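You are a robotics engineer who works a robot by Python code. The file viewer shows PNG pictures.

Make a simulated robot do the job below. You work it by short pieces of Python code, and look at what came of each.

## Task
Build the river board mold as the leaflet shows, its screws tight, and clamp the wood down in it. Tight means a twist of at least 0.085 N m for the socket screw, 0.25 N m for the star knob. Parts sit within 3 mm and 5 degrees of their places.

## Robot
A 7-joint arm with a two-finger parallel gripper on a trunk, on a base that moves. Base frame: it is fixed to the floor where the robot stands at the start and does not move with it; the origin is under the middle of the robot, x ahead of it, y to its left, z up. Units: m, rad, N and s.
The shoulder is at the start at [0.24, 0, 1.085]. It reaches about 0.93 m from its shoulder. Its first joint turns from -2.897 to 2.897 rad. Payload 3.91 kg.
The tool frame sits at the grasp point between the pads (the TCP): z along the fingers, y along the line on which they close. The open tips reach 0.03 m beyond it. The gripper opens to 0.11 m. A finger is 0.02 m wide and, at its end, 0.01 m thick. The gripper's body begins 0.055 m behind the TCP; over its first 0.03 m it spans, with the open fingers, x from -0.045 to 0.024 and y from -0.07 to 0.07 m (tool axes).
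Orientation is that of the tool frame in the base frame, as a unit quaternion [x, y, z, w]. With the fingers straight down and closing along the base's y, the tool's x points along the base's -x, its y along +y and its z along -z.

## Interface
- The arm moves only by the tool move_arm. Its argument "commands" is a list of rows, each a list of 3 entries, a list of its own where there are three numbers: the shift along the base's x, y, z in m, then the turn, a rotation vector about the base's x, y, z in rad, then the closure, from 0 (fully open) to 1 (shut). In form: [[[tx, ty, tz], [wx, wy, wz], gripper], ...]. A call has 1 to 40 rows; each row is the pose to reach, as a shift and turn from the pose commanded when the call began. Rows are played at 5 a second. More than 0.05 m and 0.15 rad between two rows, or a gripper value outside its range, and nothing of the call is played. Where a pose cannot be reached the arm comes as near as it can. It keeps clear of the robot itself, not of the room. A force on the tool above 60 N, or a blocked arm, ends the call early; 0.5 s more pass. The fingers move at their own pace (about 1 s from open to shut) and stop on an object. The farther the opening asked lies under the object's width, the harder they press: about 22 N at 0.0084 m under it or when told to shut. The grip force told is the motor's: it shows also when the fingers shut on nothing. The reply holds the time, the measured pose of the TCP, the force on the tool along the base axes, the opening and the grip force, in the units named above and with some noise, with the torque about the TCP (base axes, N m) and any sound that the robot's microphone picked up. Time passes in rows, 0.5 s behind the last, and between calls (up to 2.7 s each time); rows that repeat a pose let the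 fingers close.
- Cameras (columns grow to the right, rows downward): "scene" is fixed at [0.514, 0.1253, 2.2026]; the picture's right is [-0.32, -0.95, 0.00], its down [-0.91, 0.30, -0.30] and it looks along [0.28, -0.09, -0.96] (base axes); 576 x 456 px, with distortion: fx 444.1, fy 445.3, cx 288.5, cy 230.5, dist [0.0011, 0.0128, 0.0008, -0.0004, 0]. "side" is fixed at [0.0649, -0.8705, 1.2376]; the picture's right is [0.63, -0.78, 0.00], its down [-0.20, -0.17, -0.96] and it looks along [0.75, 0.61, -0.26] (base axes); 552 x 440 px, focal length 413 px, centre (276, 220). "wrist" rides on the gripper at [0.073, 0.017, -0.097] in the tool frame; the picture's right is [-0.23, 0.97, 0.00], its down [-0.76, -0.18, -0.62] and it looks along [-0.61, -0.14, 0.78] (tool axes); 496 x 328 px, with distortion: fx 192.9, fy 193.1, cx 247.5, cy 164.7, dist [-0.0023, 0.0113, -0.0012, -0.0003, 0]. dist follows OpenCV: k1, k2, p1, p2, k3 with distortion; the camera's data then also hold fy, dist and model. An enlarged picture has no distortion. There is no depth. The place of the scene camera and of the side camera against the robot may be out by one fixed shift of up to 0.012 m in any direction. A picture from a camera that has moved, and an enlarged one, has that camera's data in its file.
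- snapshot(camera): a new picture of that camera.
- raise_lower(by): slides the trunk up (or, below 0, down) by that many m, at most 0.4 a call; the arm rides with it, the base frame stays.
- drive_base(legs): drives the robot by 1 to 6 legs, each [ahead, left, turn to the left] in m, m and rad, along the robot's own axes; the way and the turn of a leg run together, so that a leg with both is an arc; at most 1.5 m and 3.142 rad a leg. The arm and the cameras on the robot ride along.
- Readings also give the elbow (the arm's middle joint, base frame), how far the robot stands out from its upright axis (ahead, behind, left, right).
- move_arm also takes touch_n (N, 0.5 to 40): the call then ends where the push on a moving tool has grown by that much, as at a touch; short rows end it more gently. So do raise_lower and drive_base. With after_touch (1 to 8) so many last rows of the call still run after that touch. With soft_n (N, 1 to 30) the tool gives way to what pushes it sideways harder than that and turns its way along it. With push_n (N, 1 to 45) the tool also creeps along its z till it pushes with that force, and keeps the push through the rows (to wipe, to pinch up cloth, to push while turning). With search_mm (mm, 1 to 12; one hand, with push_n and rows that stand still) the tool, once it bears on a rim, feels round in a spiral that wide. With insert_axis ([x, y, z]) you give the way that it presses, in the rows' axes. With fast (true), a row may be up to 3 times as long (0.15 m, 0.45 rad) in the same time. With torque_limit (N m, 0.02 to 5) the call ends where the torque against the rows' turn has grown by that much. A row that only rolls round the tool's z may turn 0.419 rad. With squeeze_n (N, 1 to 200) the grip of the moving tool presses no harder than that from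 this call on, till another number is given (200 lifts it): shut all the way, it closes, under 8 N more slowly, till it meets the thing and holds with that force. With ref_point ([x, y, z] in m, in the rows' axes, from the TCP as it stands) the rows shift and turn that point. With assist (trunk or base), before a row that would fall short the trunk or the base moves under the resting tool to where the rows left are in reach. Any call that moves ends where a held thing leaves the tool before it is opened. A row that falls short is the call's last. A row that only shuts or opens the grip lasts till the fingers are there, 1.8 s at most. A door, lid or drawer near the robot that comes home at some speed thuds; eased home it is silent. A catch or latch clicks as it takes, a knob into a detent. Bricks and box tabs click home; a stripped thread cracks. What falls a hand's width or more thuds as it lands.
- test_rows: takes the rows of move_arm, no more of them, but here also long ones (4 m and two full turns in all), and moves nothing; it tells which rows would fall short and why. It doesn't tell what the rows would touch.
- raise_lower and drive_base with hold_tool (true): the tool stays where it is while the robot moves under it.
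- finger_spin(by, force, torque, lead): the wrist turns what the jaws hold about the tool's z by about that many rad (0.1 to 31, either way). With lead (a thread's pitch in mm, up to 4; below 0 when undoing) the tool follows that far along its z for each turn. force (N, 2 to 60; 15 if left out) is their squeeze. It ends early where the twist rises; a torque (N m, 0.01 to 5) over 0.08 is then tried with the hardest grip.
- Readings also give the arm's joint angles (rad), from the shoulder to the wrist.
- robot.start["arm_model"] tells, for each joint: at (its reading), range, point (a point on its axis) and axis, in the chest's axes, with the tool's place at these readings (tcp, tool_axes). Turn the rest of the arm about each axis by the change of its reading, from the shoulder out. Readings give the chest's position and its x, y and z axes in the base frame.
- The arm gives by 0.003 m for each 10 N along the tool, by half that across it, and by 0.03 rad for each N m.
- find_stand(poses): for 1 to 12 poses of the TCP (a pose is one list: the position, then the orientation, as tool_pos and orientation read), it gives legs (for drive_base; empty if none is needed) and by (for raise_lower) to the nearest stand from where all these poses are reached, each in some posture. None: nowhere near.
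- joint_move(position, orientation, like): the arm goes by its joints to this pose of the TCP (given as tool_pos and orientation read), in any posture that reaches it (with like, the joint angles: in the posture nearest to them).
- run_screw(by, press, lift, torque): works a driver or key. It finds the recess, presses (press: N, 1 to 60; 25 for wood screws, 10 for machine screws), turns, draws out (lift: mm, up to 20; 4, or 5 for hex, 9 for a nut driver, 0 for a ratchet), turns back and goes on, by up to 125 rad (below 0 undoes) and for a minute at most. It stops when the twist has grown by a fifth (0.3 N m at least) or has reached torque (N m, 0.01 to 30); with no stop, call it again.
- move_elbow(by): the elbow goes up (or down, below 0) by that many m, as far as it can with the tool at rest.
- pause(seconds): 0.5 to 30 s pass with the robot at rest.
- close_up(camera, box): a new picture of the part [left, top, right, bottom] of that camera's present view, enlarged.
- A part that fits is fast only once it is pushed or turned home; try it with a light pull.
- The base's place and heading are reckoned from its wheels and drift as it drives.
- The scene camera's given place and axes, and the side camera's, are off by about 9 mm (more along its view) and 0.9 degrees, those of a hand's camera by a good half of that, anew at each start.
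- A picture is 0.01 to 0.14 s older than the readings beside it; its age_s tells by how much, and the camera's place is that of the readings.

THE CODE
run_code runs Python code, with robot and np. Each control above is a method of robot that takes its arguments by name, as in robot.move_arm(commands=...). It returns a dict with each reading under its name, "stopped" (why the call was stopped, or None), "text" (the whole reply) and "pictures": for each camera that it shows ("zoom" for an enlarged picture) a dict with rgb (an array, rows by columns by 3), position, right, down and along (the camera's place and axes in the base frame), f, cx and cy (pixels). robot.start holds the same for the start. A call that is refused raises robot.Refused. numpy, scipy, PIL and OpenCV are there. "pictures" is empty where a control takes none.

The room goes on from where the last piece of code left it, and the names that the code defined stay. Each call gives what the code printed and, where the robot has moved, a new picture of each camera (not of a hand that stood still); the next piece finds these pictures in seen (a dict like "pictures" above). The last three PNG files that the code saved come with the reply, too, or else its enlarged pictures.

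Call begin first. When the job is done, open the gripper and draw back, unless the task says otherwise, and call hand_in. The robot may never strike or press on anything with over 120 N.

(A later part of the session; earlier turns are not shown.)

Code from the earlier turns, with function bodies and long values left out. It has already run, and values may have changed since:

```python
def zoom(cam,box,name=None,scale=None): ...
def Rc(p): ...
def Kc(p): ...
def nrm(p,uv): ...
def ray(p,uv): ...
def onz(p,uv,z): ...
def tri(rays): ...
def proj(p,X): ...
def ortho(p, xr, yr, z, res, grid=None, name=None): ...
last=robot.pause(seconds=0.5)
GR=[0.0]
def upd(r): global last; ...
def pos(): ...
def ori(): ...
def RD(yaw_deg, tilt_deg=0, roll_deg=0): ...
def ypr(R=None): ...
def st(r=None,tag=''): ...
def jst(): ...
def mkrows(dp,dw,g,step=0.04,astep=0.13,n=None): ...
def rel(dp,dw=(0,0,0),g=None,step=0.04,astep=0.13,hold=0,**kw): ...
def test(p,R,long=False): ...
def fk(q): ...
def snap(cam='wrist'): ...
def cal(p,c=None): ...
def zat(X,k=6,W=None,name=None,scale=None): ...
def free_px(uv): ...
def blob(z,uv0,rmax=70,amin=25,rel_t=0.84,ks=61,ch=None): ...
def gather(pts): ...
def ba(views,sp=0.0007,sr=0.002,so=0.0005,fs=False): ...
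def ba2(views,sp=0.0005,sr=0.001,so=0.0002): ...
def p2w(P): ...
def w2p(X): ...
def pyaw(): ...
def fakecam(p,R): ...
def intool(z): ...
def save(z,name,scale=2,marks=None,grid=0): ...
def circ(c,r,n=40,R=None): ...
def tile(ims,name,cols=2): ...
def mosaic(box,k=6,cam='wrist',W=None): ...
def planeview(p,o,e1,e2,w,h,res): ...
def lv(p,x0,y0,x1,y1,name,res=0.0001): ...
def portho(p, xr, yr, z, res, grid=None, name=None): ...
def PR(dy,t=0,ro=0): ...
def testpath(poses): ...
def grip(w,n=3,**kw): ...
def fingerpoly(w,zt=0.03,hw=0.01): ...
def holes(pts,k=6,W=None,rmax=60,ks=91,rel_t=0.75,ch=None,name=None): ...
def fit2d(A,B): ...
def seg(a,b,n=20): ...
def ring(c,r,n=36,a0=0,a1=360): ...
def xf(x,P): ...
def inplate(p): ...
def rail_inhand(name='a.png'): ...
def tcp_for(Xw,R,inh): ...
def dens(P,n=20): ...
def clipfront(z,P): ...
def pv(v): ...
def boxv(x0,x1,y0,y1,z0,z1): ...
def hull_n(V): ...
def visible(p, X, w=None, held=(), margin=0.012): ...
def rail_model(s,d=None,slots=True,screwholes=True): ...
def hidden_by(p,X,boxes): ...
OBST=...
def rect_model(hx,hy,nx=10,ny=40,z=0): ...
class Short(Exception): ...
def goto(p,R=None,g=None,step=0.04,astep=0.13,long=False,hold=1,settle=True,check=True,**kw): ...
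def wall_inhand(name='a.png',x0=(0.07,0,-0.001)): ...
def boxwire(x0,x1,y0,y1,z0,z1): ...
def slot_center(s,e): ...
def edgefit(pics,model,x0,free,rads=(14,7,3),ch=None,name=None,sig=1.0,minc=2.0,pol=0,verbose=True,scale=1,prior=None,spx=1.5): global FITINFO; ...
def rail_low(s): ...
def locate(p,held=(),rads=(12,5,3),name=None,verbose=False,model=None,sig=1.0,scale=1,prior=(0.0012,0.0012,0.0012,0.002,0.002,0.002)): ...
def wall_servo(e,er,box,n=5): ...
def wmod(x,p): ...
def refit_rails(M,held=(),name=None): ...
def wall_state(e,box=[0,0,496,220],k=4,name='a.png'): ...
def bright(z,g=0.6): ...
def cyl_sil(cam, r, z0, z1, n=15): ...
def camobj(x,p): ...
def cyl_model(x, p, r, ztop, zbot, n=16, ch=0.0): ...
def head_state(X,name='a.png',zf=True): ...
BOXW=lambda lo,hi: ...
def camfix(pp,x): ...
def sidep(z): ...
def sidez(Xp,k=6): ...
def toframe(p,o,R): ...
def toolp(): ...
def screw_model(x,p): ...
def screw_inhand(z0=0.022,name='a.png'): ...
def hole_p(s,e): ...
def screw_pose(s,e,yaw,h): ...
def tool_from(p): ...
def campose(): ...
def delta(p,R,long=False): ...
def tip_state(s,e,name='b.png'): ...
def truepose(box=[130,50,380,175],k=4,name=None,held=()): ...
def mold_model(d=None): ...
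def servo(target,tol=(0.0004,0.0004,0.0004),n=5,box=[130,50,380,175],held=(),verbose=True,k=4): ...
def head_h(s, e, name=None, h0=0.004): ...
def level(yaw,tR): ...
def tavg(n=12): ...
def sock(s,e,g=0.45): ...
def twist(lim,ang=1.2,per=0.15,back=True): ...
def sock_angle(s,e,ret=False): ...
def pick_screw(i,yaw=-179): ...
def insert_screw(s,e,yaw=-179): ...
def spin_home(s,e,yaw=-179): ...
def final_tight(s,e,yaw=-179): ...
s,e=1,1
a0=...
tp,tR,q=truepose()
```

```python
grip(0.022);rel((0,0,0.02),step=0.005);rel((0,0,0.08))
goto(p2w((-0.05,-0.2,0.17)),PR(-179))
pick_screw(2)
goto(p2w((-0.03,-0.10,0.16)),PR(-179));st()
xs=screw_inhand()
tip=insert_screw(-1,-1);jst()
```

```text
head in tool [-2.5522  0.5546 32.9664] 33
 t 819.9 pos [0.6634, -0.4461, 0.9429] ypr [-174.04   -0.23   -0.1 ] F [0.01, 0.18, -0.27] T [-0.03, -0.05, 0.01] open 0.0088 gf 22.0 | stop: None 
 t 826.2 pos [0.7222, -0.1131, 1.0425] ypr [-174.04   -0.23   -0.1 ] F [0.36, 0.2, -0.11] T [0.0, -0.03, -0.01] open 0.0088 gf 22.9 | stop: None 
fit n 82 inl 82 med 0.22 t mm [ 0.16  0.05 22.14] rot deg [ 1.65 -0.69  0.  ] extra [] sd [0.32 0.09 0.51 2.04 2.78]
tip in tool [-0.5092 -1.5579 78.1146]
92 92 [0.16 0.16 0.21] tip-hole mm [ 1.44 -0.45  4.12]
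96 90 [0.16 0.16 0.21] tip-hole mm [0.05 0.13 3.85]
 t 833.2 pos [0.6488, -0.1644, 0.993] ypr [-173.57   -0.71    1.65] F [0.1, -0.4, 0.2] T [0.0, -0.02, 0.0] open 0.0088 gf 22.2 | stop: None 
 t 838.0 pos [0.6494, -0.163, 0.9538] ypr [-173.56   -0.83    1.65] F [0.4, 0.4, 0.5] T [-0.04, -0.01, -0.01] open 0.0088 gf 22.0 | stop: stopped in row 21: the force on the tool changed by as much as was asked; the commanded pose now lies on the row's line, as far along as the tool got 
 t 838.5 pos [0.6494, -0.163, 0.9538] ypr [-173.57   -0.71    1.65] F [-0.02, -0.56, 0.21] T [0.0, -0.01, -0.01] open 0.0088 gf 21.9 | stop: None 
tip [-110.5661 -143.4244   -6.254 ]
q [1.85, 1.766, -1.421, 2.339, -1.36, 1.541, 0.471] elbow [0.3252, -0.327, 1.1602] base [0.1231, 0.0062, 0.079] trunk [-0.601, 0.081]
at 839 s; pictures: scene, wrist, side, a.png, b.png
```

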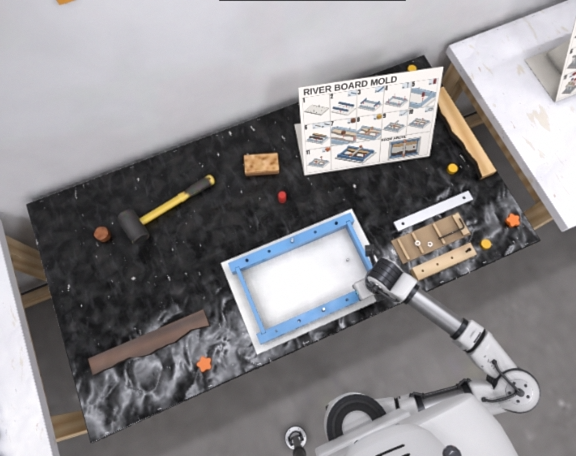

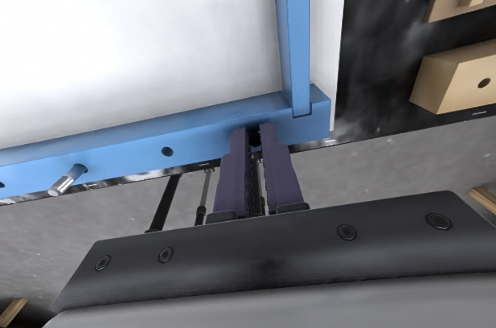

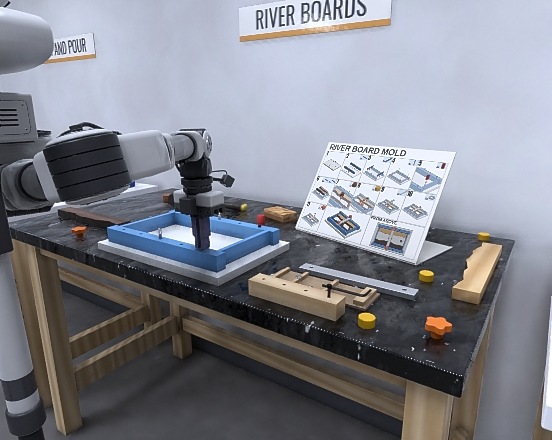

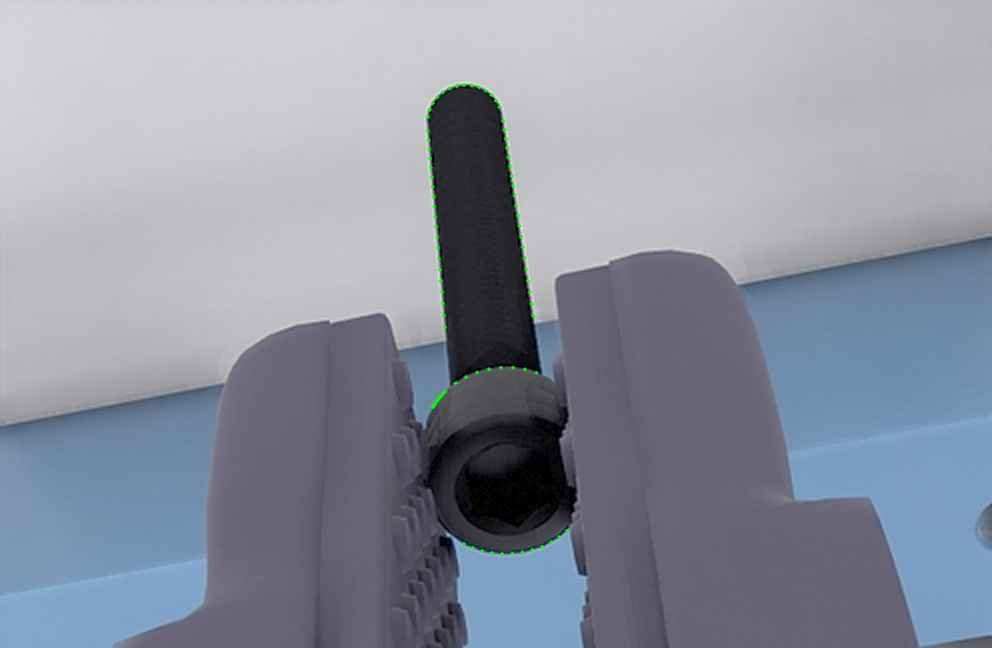

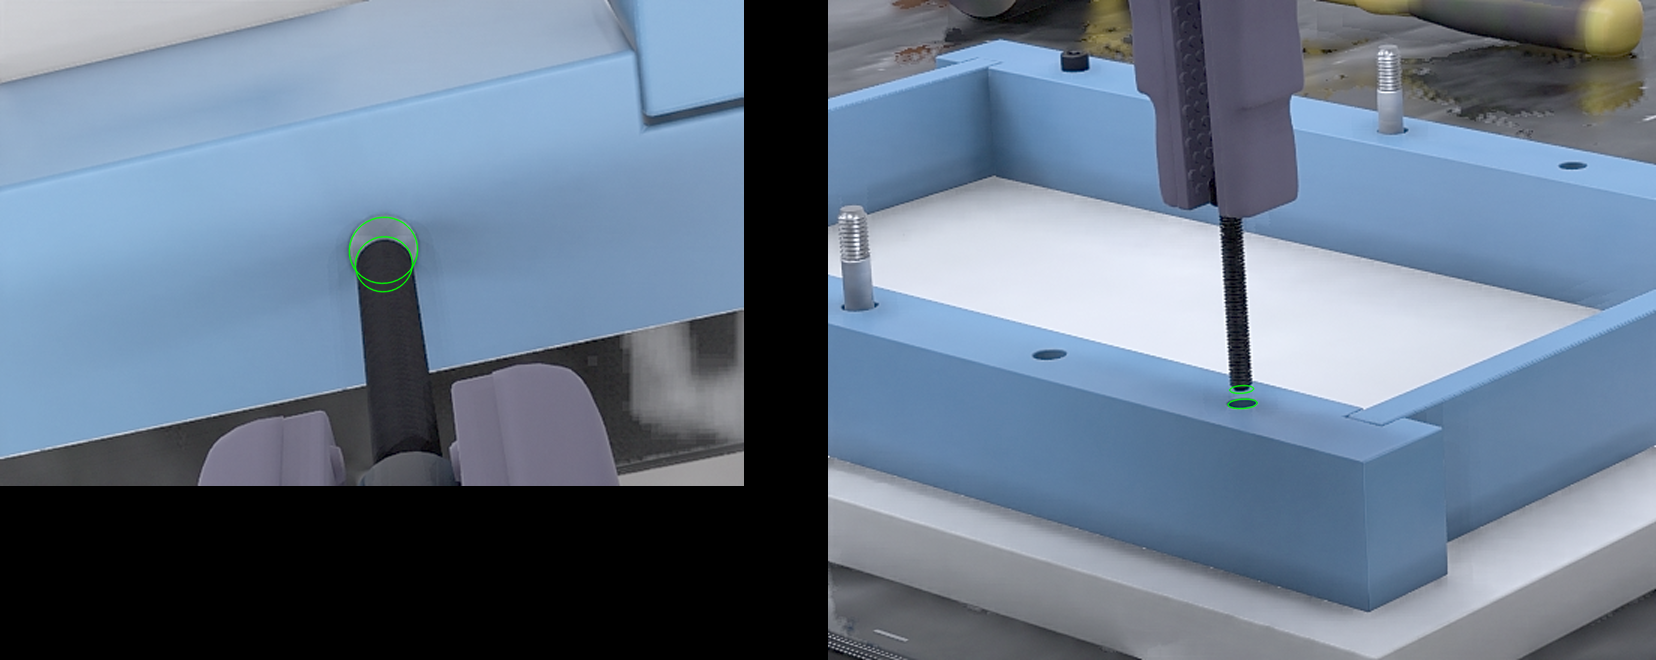

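```python
grip(0.022);rel((0,0,0.02),step=0.005);rel((0,0,0.08))
OBST.append(((-0.116,-0.151,0.04),(-0.104,-0.139,0.051)))
pick_screw(3)
goto(p2w((-0.02,-0.2,0.18)),PR(-179));goto(p2w((-0.02,0.09,0.17)),PR(-179));st()
xs=screw_inhand()
print(test(*screw_pose(-1,1,-179,-0.047))['text'])
```

```text
head in tool [-0.1907  1.3192 34.6343] 32
 t 850.4 pos [0.6683, -0.4954, 0.9415] ypr [-174.16   -0.01   -0.23] F [-0.24, 0.07, 0.13] T [-0.02, 0.02, 0.02] open 0.0086 gf 22.4 | stop: None 
 t 859.6 pos [0.7188, 0.0776, 1.0521] ypr [-174.16   -0.01   -0.23] F [0.17, 0.21, -0.1] T [0.01, -0.06, 0.0] open 0.0086 gf 22.0 | stop: None 
fit n 82 inl 82 med 0.23 t mm [-0.49 -0.11 21.6 ] rot deg [ 0.52 -0.3   0.  ] extra [] sd [0.33 0.1  0.52 2.12 2.93]
tip in tool [-0.7827 -0.6237 77.5946]
every row is in reach
at 860 s; pictures: scene, wrist, side, a.png
```

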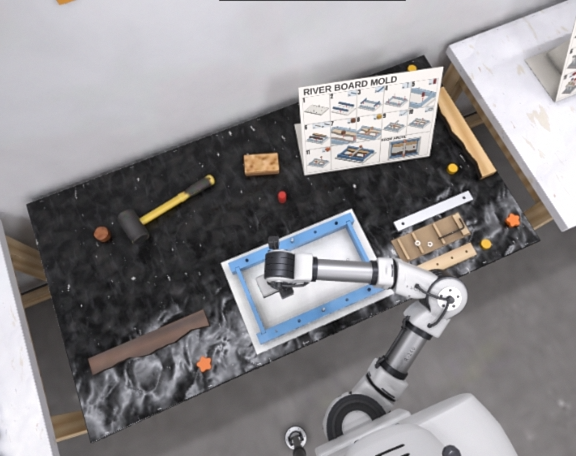

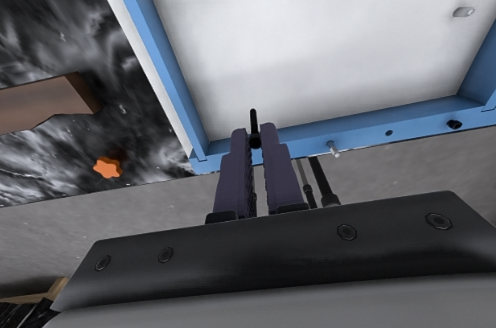

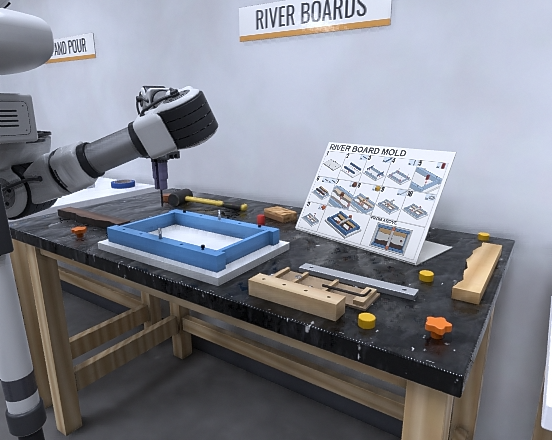

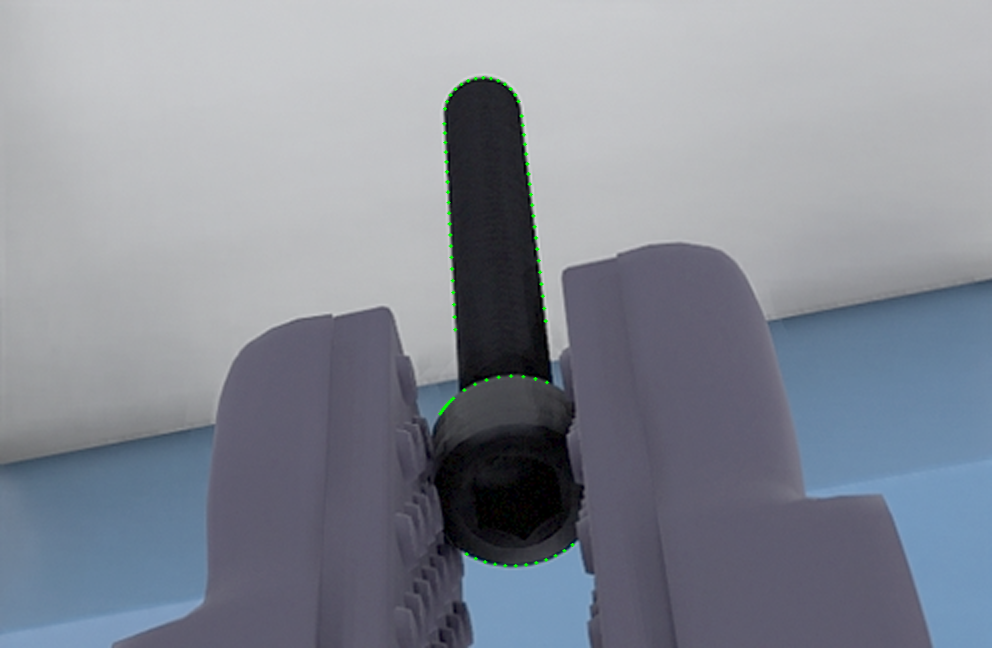

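```python
tip=insert_screw(-1,1);jst()
```

```text
98 85 [0.16 0.16 0.2 ] tip-hole mm [-0.64 -0.47  4.45]
96 88 [0.16 0.16 0.2 ] tip-hole mm [-0.66 -0.45  4.46]
95 90 [0.16 0.16 0.19] tip-hole mm [-0.23  0.41  4.46]
 t 867.4 pos [0.6252, 0.1243, 0.9924] ypr [-174.04   -0.42    0.71] F [-0.5, 0.3, 0.3] T [0.0, -0.02, 0.02] open 0.0086 gf 22.2 | stop: None 
 t 872.2 pos [0.6246, 0.125, 0.953] ypr [-174.04   -0.42    0.71] F [-0.3, -0.5, -0.4] T [0.05, 0.0, 0.0] open 0.0086 gf 22.1 | stop: stopped in row 21: the force on the tool changed by as much as was asked; the commanded pose now lies on the row's line, as far along as the tool got 
 t 872.7 pos [0.6247, 0.125, 0.953] ypr [-174.04   -0.42    0.71] F [-0.04, 0.28, -0.21] T [0.02, 0.0, 0.03] open 0.0086 gf 21.5 | stop: None 
tip [-111.0717  144.9029   -6.1467]
q [1.012, 1.829, -1.388, 2.508, -1.281, 1.482, 1.484] elbow [0.5941, -0.2323, 1.1852] base [0.1231, 0.0062, 0.079] trunk [-0.601, 0.081]
at 873 s; pictures: scene, wrist, side, b.png
```

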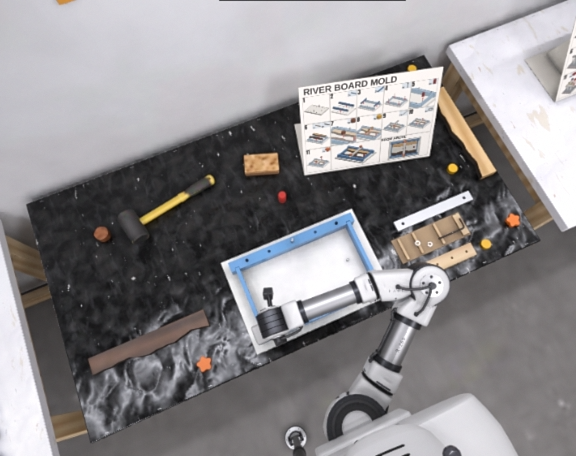

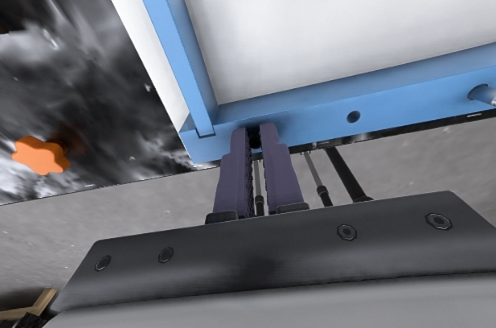

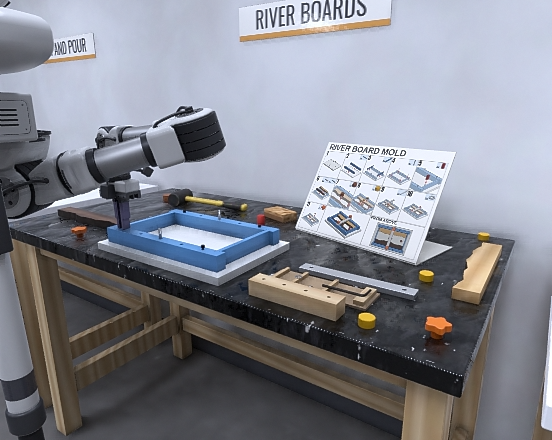

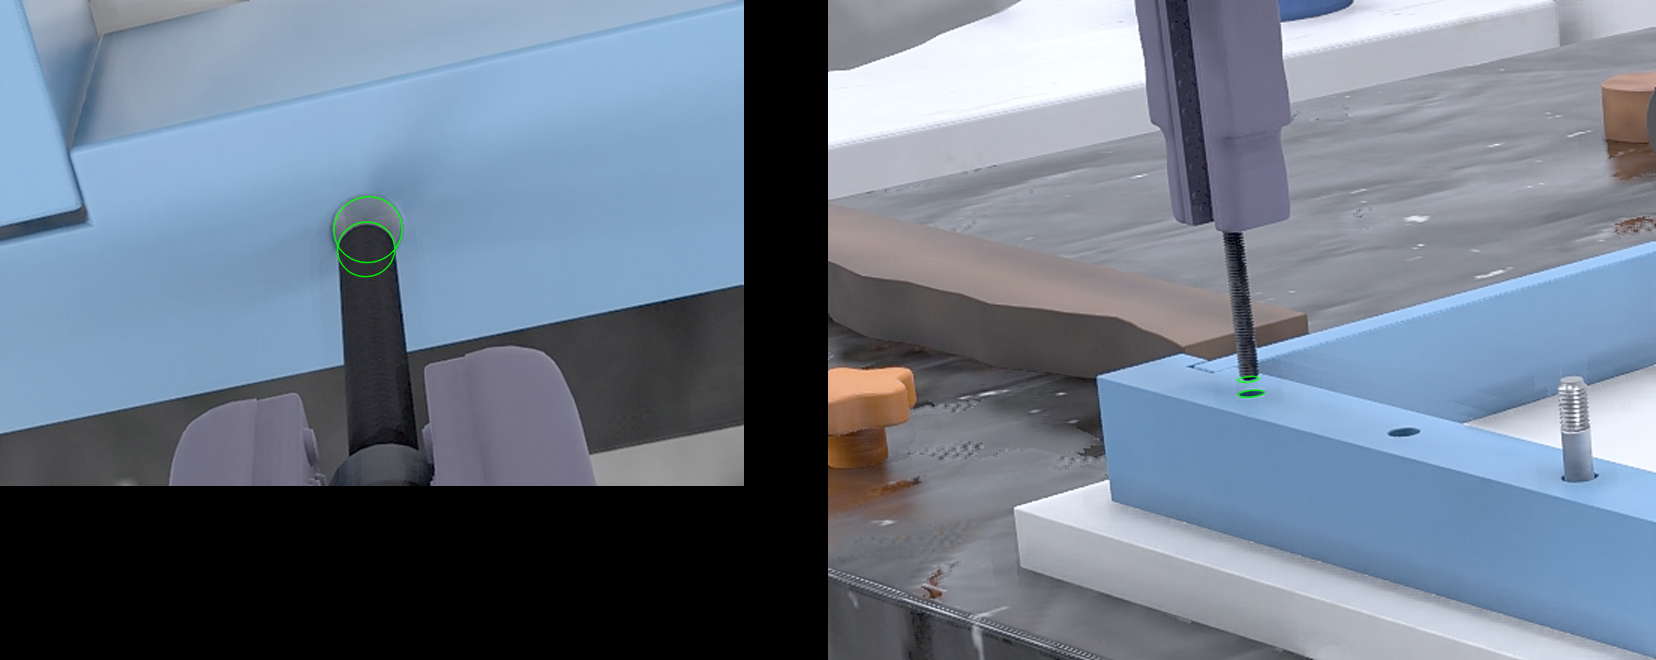

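```python
spin_home(-1,1,-150);
```

```text
servo err [-0.63  0.53 -0.55] 68 / 80 [-150.12    0.     -0.5 ]
  servo err [ 0.32  0.09 -0.61] 71 / 81 [-150.17   -0.07   -0.42]
  servo err [ 0.3   0.1  -0.61] 65 / 81 [-150.16   -0.07   -0.43]
  servo err [-0.18 -0.72  0.33] 70 / 79 [-150.2    -0.08   -0.54]
  servo err [ 0.2   0.26 -0.7 ] 77 / 82 [-150.27   -0.04   -0.61]
  servo err [0.19 0.16 0.33] 74 / 80 [-150.2     0.01   -0.55]
q [1.014, 1.759, -1.361, 2.505, -1.286, 1.534, 0.981] elbow [0.5975, -0.239, 1.1593] base [0.1231, 0.0062, 0.079] trunk [-0.601, 0.081]
fingers rolled: 12.566
strokes: 6 None
  servo err [-0.22  0.45  0.82] 70 / 79 [-151.47    0.14   -0.26]
  servo err [ 0.76 -0.   -0.18] 73 / 83 [-151.43    0.13   -0.18]
  servo err [-0.07  0.48  0.94] 70 / 79 [-151.48    0.03   -0.2 ]
  servo err [-0.1   0.42 -0.1 ] 69 / 83 [-151.4     0.11   -0.16]
q [1.002, 1.721, -1.36, 2.506, -1.309, 1.573, 1.016] elbow [0.601, -0.2389, 1.1483] base [0.1231, 0.0062, 0.079] trunk [-0.601, 0.081]
fingers rolled: 17.453
strokes: 7 None
[-110.1661  146.3634   70.4685] [107.2863   0.9523   0.2698]
at 994 s; pictures: scene, wrist, side, a.png
```

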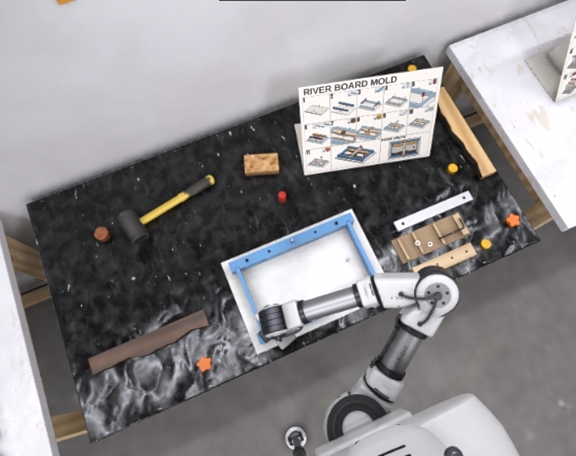

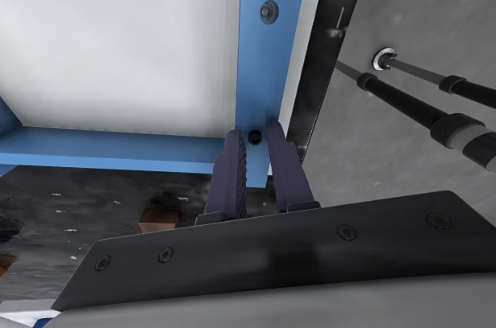

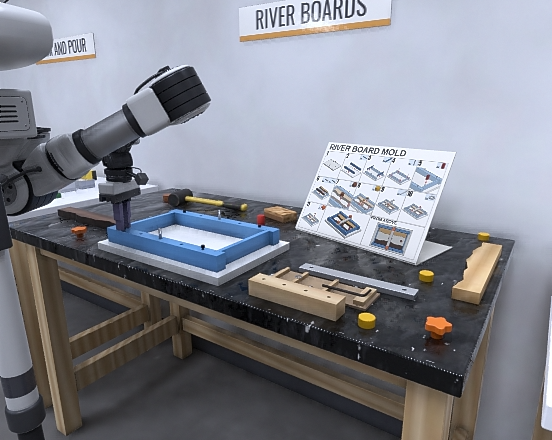

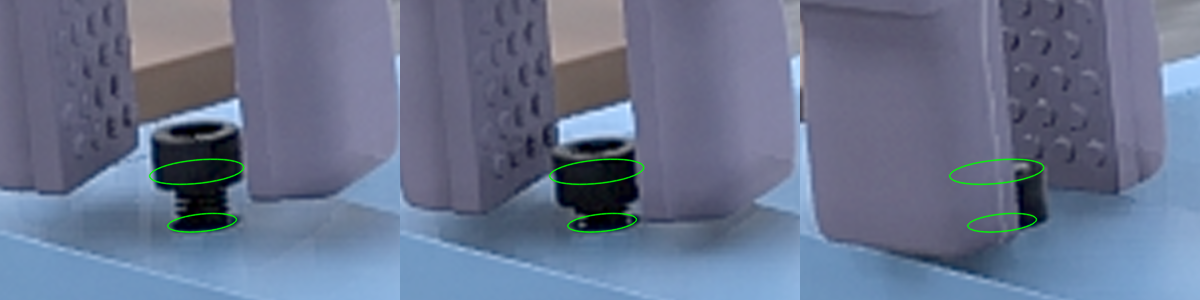

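```python
def twist(lim,ang=1.2,per=0.15,back=True,quiet=False):
    grip(0.0,4,squeeze_n=200);y0=ypr()[0]
    r=rel((0,0,0),(0,0,-ang),astep=per,torque_limit=lim);y1=ypr()[0];d=(y0-y1+180)%360-180
    fired=bool(r['stopped'] and 'torque' in r['stopped'])
    if r['stopped'] and not fired: print('STOP',r['stopped'])
    if 'crack' in r['text'] or 'sound' in r['text']: print(r['text'])
    grip(0.018)
    if back: rel((0,0,0),(0,0,np.radians(d)),astep=0.3,hold=1)
    return fired,d
def final_tight(s,e,yaws=(-160,-140,-120,-100),nmax=16):
    grip(0.018);ims=[];good=0
    for i in range(nmax):
        if i%2==0:
            rel((0,0,0.001),hold=1)
            goto(p2w((s*0.11,e*0.145,0.0708)),PR(yaws[(i//2)%len(yaws)]),astep=0.14)
            tp,tR,q=servo((s*0.11,e*0.145,0.0705),tol=(0.0008,0.0008,0.0007),n=2,verbose=False)
            a0,im=sock_angle(s,e)
        lim=0.25 if i<2 else 0.125
        f,d=twist(lim,ang=0.8,per=0.15);upd(robot.pause(seconds=0.5));a,im=sock_angle(s,e);ims.append(im);t=(a-a0+10)%60-10;a0=a
        print(i,'yaw',ypr()[0].round(),'z',round(tp[2]*1e3,1),'limit',lim,'fired',f,'rolled',round(d),'socket',round(a,1),'turned',round(t,1))
        if abs(t)>=4: good=0
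        elif f: good+=1
        if good>=2: break
    tile(ims,'a.png',6)
final_tight(-1,1)
```

```text
0 yaw -155.0 z 70.2 limit 0.25 fired False rolled 46 socket 57.9 turned 45.6
1 yaw -156.0 z 70.2 limit 0.25 fired False rolled 46 socket 28.1 turned 30.2
2 yaw -135.0 z 71.1 limit 0.125 fired False rolled 46 socket 3.9 turned 39.6
3 yaw -135.0 z 71.1 limit 0.125 fired False rolled 46 socket 9.2 turned 5.3
4 yaw -115.0 z 71.0 limit 0.125 fired True rolled 22 socket 21.8 turned 11.9
5 yaw -115.0 z 71.0 limit 0.125 fired True rolled 26 socket 26.1 turned 4.3
6 yaw -95.0 z 70.4 limit 0.125 fired False rolled 46 socket 24.3 turned 1.4
7 yaw -95.0 z 70.4 limit 0.125 fired False rolled 46 socket 26.6 turned 2.3
8 yaw -155.0 z 70.6 limit 0.125 fired False rolled 46 socket 29.6 turned 2.7
9 yaw -155.0 z 70.6 limit 0.125 fired False rolled 46 socket 28.2 turned -1.4
10 yaw -135.0 z 70.2 limit 0.125 fired False rolled 46 socket 31.1 turned 6.5
11 yaw -135.0 z 70.2 limit 0.125 fired False rolled 46 socket 34.2 turned 3.1
12 yaw -115.0 z 70.1 limit 0.125 fired True rolled 39 socket 38.9 turned 3.3
13 yaw -115.0 z 70.1 limit 0.125 fired True rolled 43 socket 41.2 turned 2.3
at 1106 s; pictures: scene, wrist, side, a.png
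```

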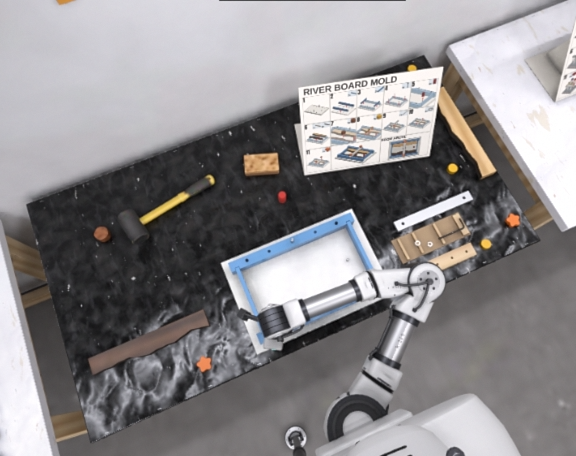

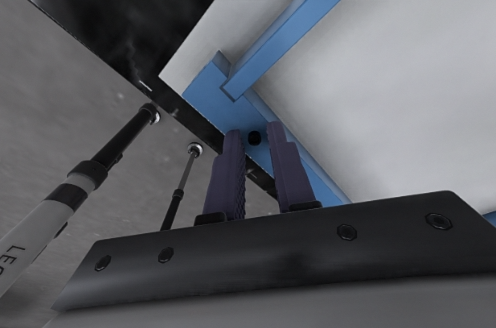

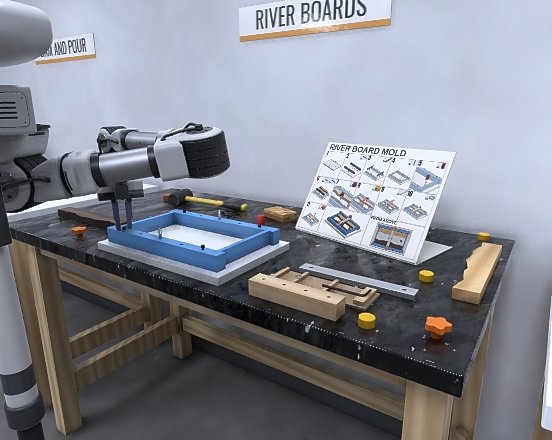

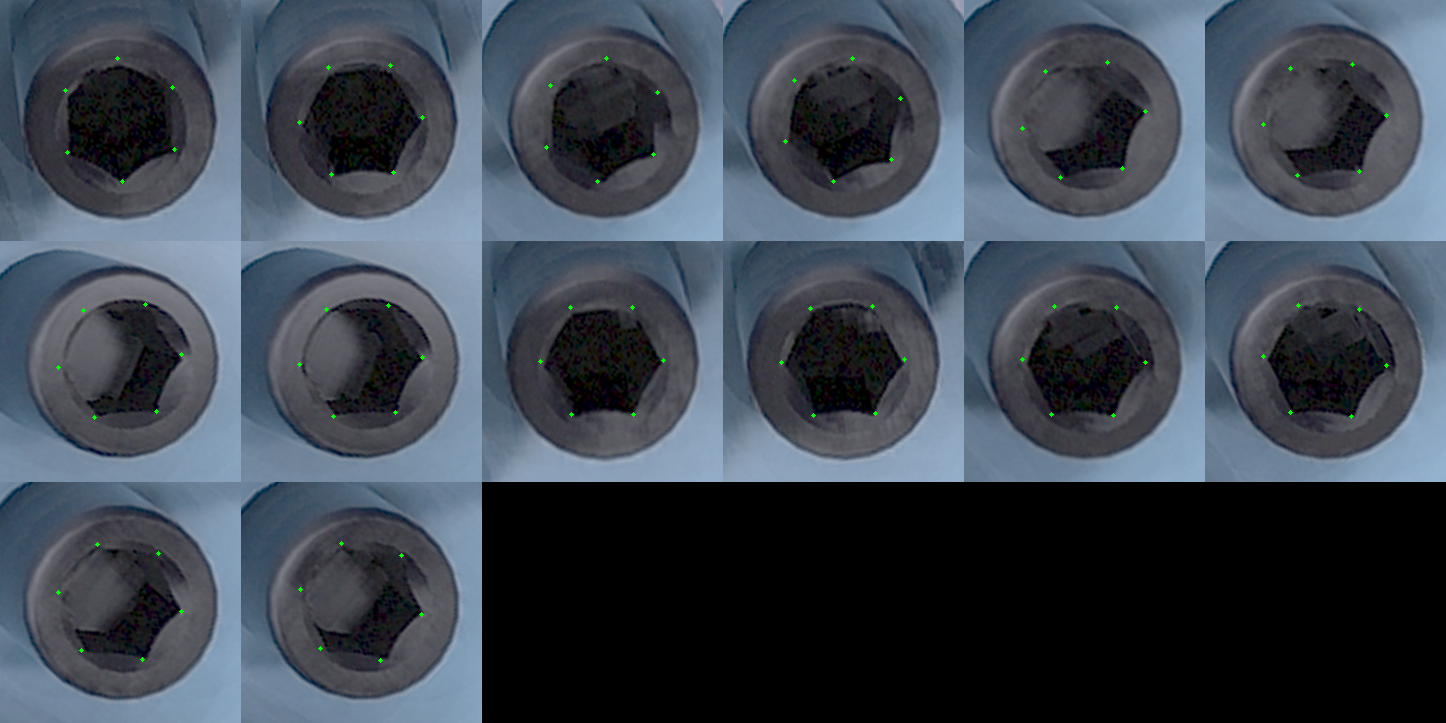

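```python
grip(0.022);rel((0,0,0.02),step=0.005);rel((0,0,0.07))
goto(p2w((-0.07,0.0,0.17)),PR(-150));goto(p2w((-0.11,-0.145,0.13)),PR(-179));goto(p2w((-0.11,-0.145,0.09)),PR(-179),step=0.02)
OBST.pop(-2)
spin_home(-1,-1,-179);
```

```text
servo err [-1.19  1.95  0.31] 71 / 79 [-179.26   -0.      0.05]
  servo err [0.28 0.27 0.28] 80 / 86 [-179.39    0.04    0.05]
q [1.838, 1.688, -1.424, 2.325, -1.386, 1.595, 0.482] elbow [0.3299, -0.3299, 1.1488] base [0.1231, 0.0062, 0.079] trunk [-0.613, 0.069]
fingers rolled: 12.566
strokes: 6 None
  servo err [-0.85  0.34 -0.38] 69 / 79 [-178.51    0.29   -0.1 ]
  servo err [0.46 0.86 0.6 ] 76 / 84 [-178.52    0.32   -0.1 ]
  servo err [-0.08 -0.32 -0.4 ] 76 / 81 [-178.59    0.31   -0.15]
q [1.822, 1.62, -1.401, 2.321, -1.414, 1.663, 0.482] elbow [0.333, -0.3373, 1.1235] base [0.1231, 0.0062, 0.079] trunk [-0.612, 0.07]
fingers rolled: 17.802
strokes: 7 None
[-109.7944 -144.4796   71.3795] [60.1794  0.5825 -0.5754]
at 1227 s; pictures: scene, wrist, side, a.png
```

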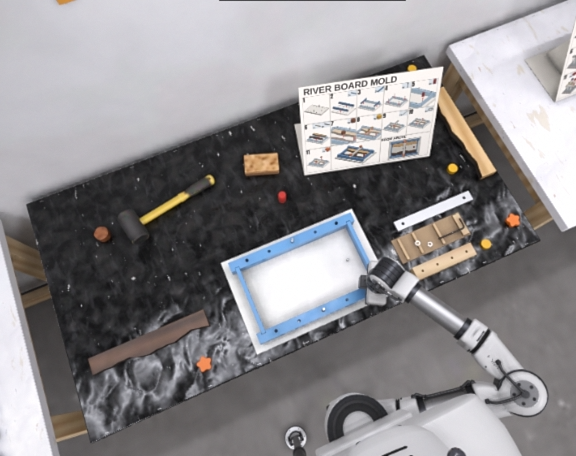

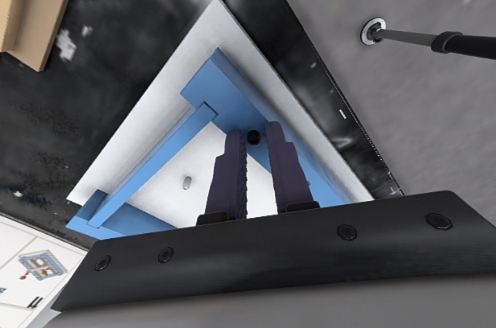

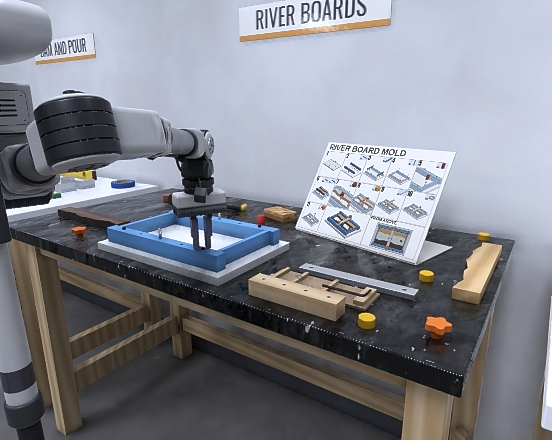

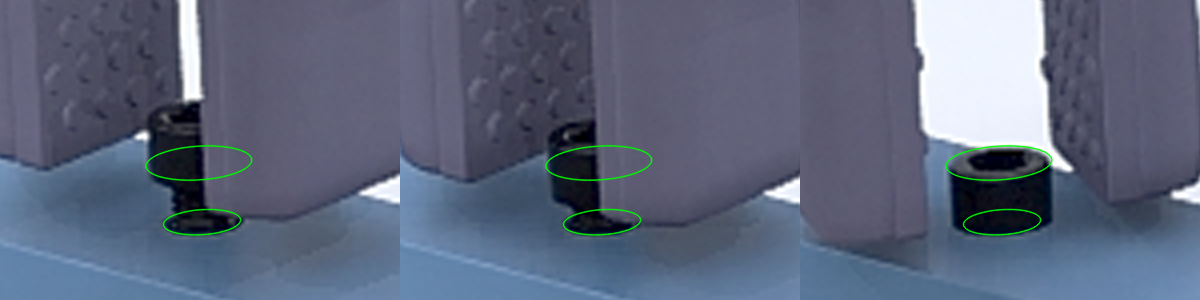

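```python
final_tight(-1,-1,yaws=(-179,-160,-140,-120),nmax=20)
```

```text
0 yaw -174.0 z 70.0 limit 0.25 fired False rolled 46 socket 44.1 turned 45.9
1 yaw -174.0 z 70.0 limit 0.25 fired False rolled 46 socket 58.9 turned 14.7
2 yaw -155.0 z 70.9 limit 0.125 fired True rolled 45 socket 23.8 turned 29.4
3 yaw -156.0 z 70.9 limit 0.125 fired False rolled 45 socket 28.2 turned 4.5
4 yaw -134.0 z 70.1 limit 0.125 fired False rolled 46 socket 25.2 turned 0.2
5 yaw -134.0 z 70.1 limit 0.125 fired False rolled 46 socket 25.9 turned 0.7
6 yaw -116.0 z 70.3 limit 0.125 fired False rolled 45 socket 28.4 turned 2.7
7 yaw -115.0 z 70.3 limit 0.125 fired True rolled 34 socket 31.6 turned 3.1
8 yaw -174.0 z 70.7 limit 0.125 fired True rolled 39 socket 35.1 turned 1.5
at 1302 s; pictures: scene, wrist, side, a.png
```

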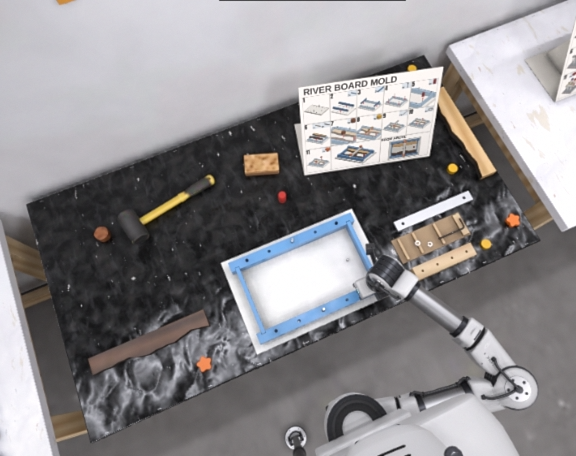

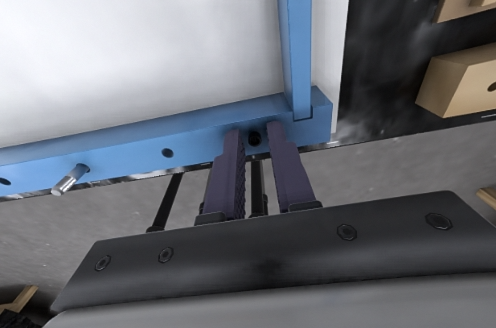

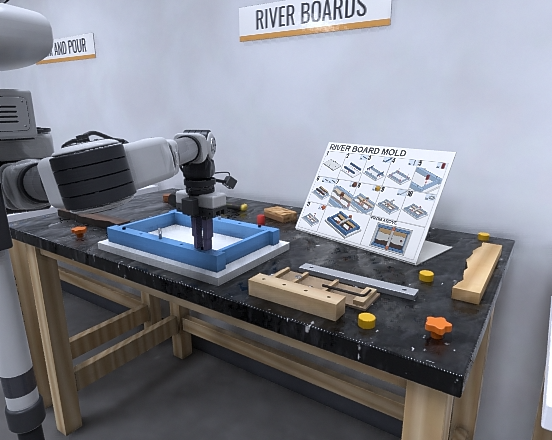

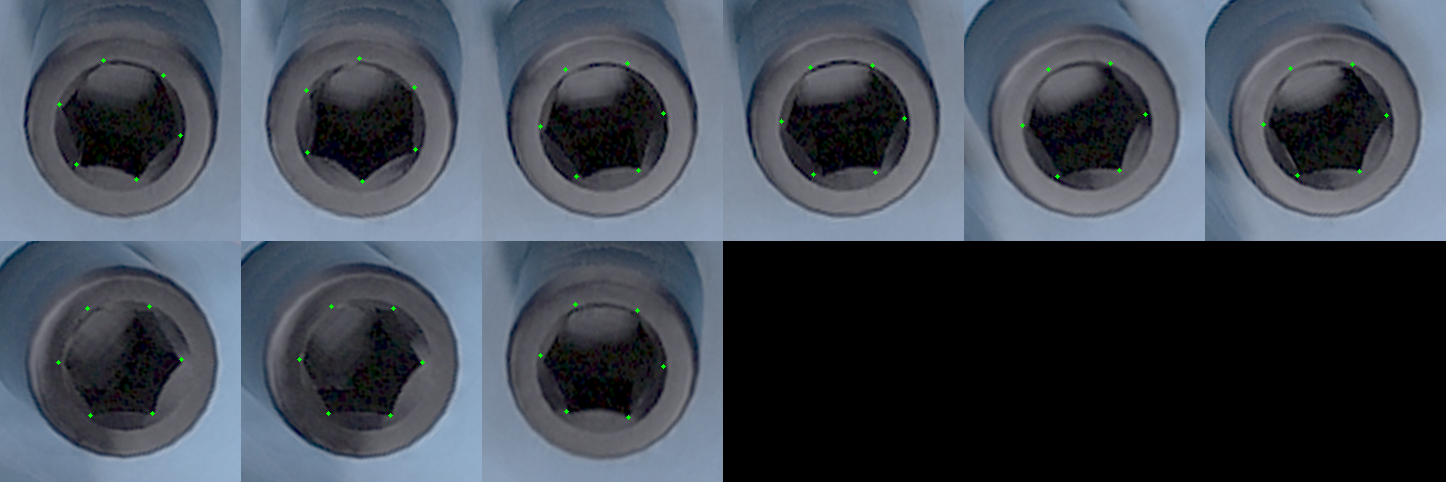

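```python
s,e=-1,-1
a0,im=sock_angle(s,e)
for lim,ang,per in [(0.25,0.8,0.15),(0.25,0.8,0.15),(0.25,0.8,0.15),(0.10,1.1,0.04),(0.11,1.1,0.04),(0.12,1.1,0.04)]:
    f,d=twist(lim,ang=ang,per=per);upd(robot.pause(seconds=0.5));a,im=sock_angle(s,e);print('limit',lim,'per',per,'fired',f,'rolled',round(d),'socket',round(a,1),'turned',round((a-a0+10)%60-10,1));a0=a
```

```text
limit 0.25 per 0.15 fired False rolled 46 socket 36.2 turned -0.1
limit 0.25 per 0.15 fired False rolled 46 socket 39.3 turned 3.1
limit 0.25 per 0.15 fired False rolled 46 socket 38.9 turned -0.4
limit 0.1 per 0.04 fired False rolled 63 socket 45.9 turned 7.0
limit 0.11 per 0.04 fired True rolled 51 socket 47.3 turned 1.4
limit 0.12 per 0.04 fired False rolled 63 socket 52.0 turned 4.7
at 1352 s; pictures: scene, wrist, side, 2275_zoom.png, 2282_zoom.png, 2289_zoom.png
```

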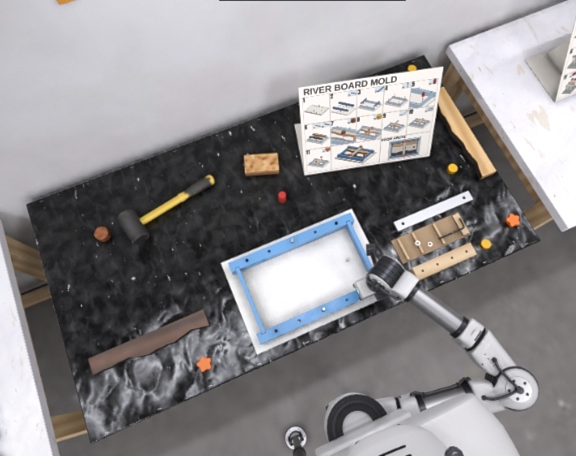

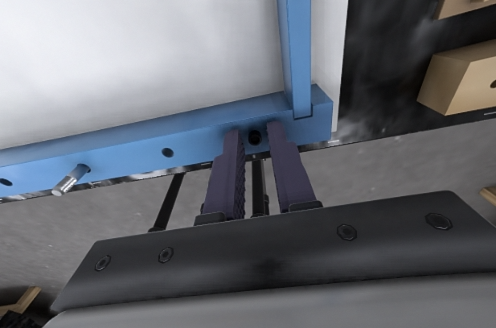

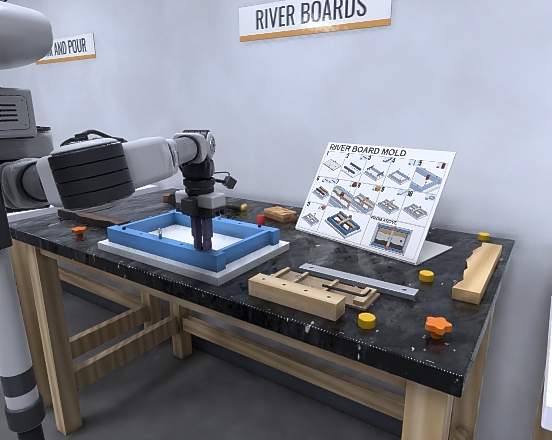

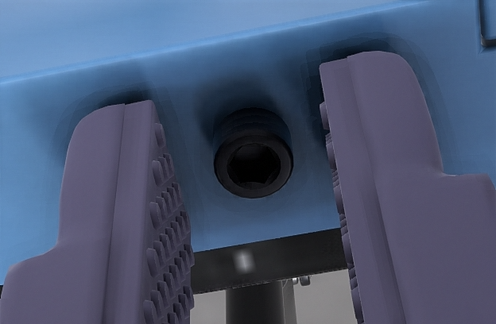

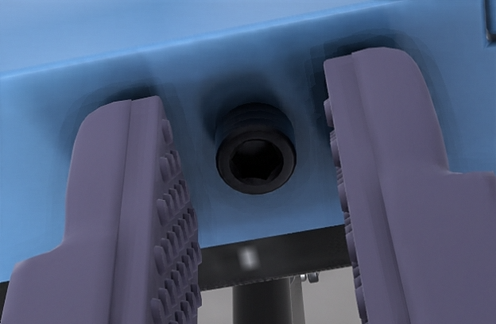

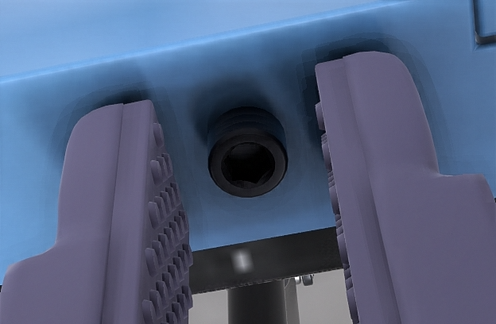

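```python
def slow_tight(s,e,yaws=(-170,-140,-110),nmax=10,lim=0.125):
    grip(0.018);good=0;tot=0
    for i in range(nmax):
        if i%2==0:
            rel((0,0,0.001),hold=1)
            goto(p2w((s*0.11,e*0.145,0.0708)),PR(yaws[(i//2)%len(yaws)]),astep=0.14)
            tp,tR,q=servo((s*0.11,e*0.145,0.0705),tol=(0.0008,0.0008,0.0007),n=2,verbose=False)
            a0,im=sock_angle(s,e)
        f,d=twist(lim,ang=1.2,per=0.04);upd(robot.pause(seconds=0.5));a,im=sock_angle(s,e);t=(a-a0+10)%60-10;a0=a;tot+=t
        print(i,'yaw',ypr()[0].round(),'z',round(tp[2]*1e3,1),'limit',lim,'fired',f,'rolled',round(d),'socket',round(a,1),'turned',round(t,1))
        if f: good+=1
        if good>=2: break
    print('total',tot)
slow_tight(-1,-1)
```

```text
0 yaw -165.0 z 71.1 limit 0.125 fired True rolled 6 socket 51.1 turned 1.7
1 yaw -165.0 z 71.1 limit 0.125 fired True rolled 6 socket 51.2 turned 0.1
total 1.7869298646433691
at 1366 s; pictures: scene, wrist, side, 2315_zoom.png, 2322_zoom.png, 2329_zoom.png
```

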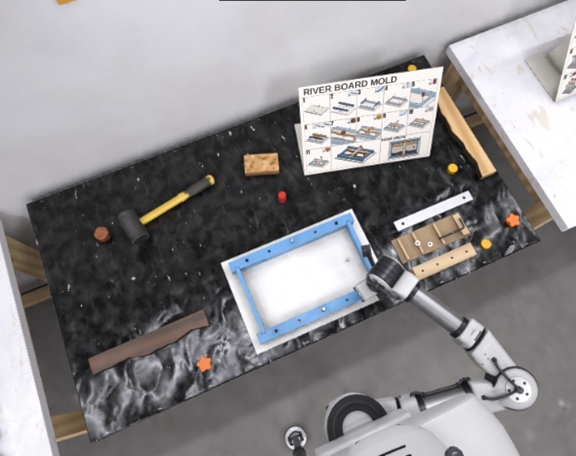

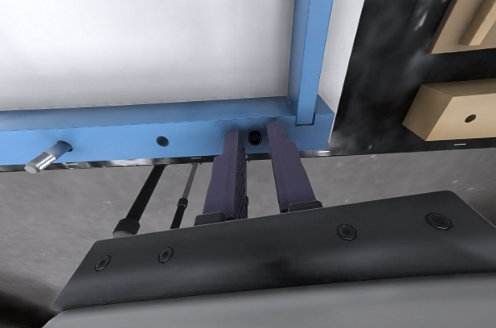

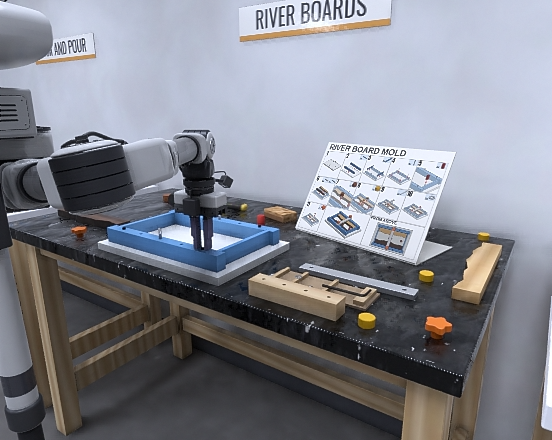

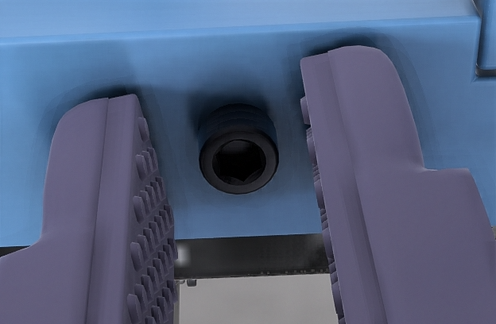

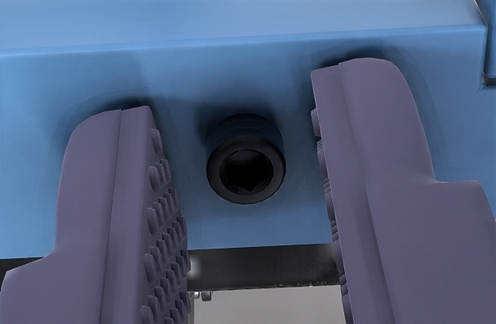

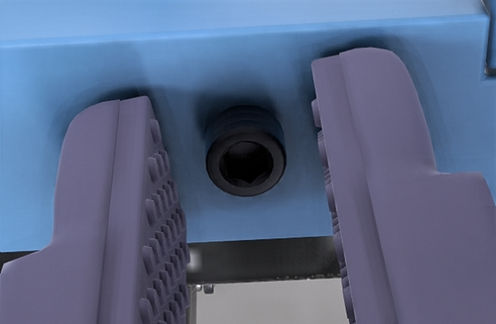

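```python
def to_screw(s,e,yaw):
    grip(0.022);rel((0,0,0.02),step=0.005);rel((0,0,0.06))
    goto(p2w((s*0.11,e*0.145,0.14)),PR(yaw));goto(p2w((s*0.11,e*0.145,0.085)),PR(yaw),step=0.02)
    servo((s*0.11,e*0.145,0.082),tol=(0.0012,0.0012,0.002),n=2,verbose=False)
    goto(p2w((s*0.11,e*0.145,0.073)),PR(yaw),step=0.003,touch_n=4)
for s,e in [(1,-1),(1,1),(-1,1)]:
    print('screw',s,e);to_screw(s,e,-170);slow_tight(s,e,nmax=12)
```

```text
screw 1 -1
0 yaw -165.0 z 69.7 limit 0.125 fired False rolled 69 socket 39.9 turned 5.2
1 yaw -165.0 z 69.7 limit 0.125 fired False rolled 69 socket 47.1 turned 7.3
2 yaw -135.0 z 69.9 limit 0.125 fired False rolled 69 socket 52.3 turned 5.9
3 yaw -135.0 z 69.9 limit 0.125 fired True rolled 35 socket 51.0 turned -1.3
4 yaw -105.0 z 70.2 limit 0.125 fired False rolled 69 socket 53.6 turned 0.8
5 yaw -105.0 z 70.2 limit 0.125 fired False rolled 69 socket 54.9 turned 1.3
6 yaw -165.0 z 70.6 limit 0.125 fired False rolled 69 socket 56.2 turned 1.7
7 yaw -165.0 z 70.6 limit 0.125 fired True rolled 10 socket 56.6 turned 0.4
total 21.29893263811436
screw 1 1
0 yaw -165.0 z 70.9 limit 0.125 fired False rolled 69 socket 48.3 turned 6.7
1 yaw -166.0 z 70.9 limit 0.125 fired True rolled 1 socket 48.8 turned 0.6
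2 yaw -135.0 z 70.1 limit 0.125 fired False rolled 68 socket 50.0 turned 4.1
3 yaw -135.0 z 70.1 limit 0.125 fired False rolled 68 socket 51.5 turned 1.5
4 yaw -105.0 z 70.4 limit 0.125 fired False rolled 68 socket 53.6 turned 1.4
5 yaw -105.0 z 70.4 limit 0.125 fired True rolled 7 socket 53.1 turned -0.5
total 13.794946350864102
screw -1 1
0 yaw -166.0 z 70.7 limit 0.125 fired False rolled 68 socket 41.0 turned 1.1
1 yaw -166.0 z 70.7 limit 0.125 fired False rolled 68 socket 45.6 turned 4.6
2 yaw -135.0 z 71.2 limit 0.125 fired False rolled 68 socket 51.6 turned 8.0
3 yaw -136.0 z 71.2 limit 0.125 fired False rolled 69 socket 55.1 turned 3.5
4 yaw -105.0 z 70.8 limit 0.125 fired True rolled 9 socket 56.3 turned 1.1
5 yaw -105.0 z 70.8 limit 0.125 fired True rolled 9 socket 54.8 turned -1.5
total 16.79900132963305
at 1639 s; pictures: scene, wrist, side, 2783_zoom.png, 2790_zoom.png, 2797_zoom.png
```

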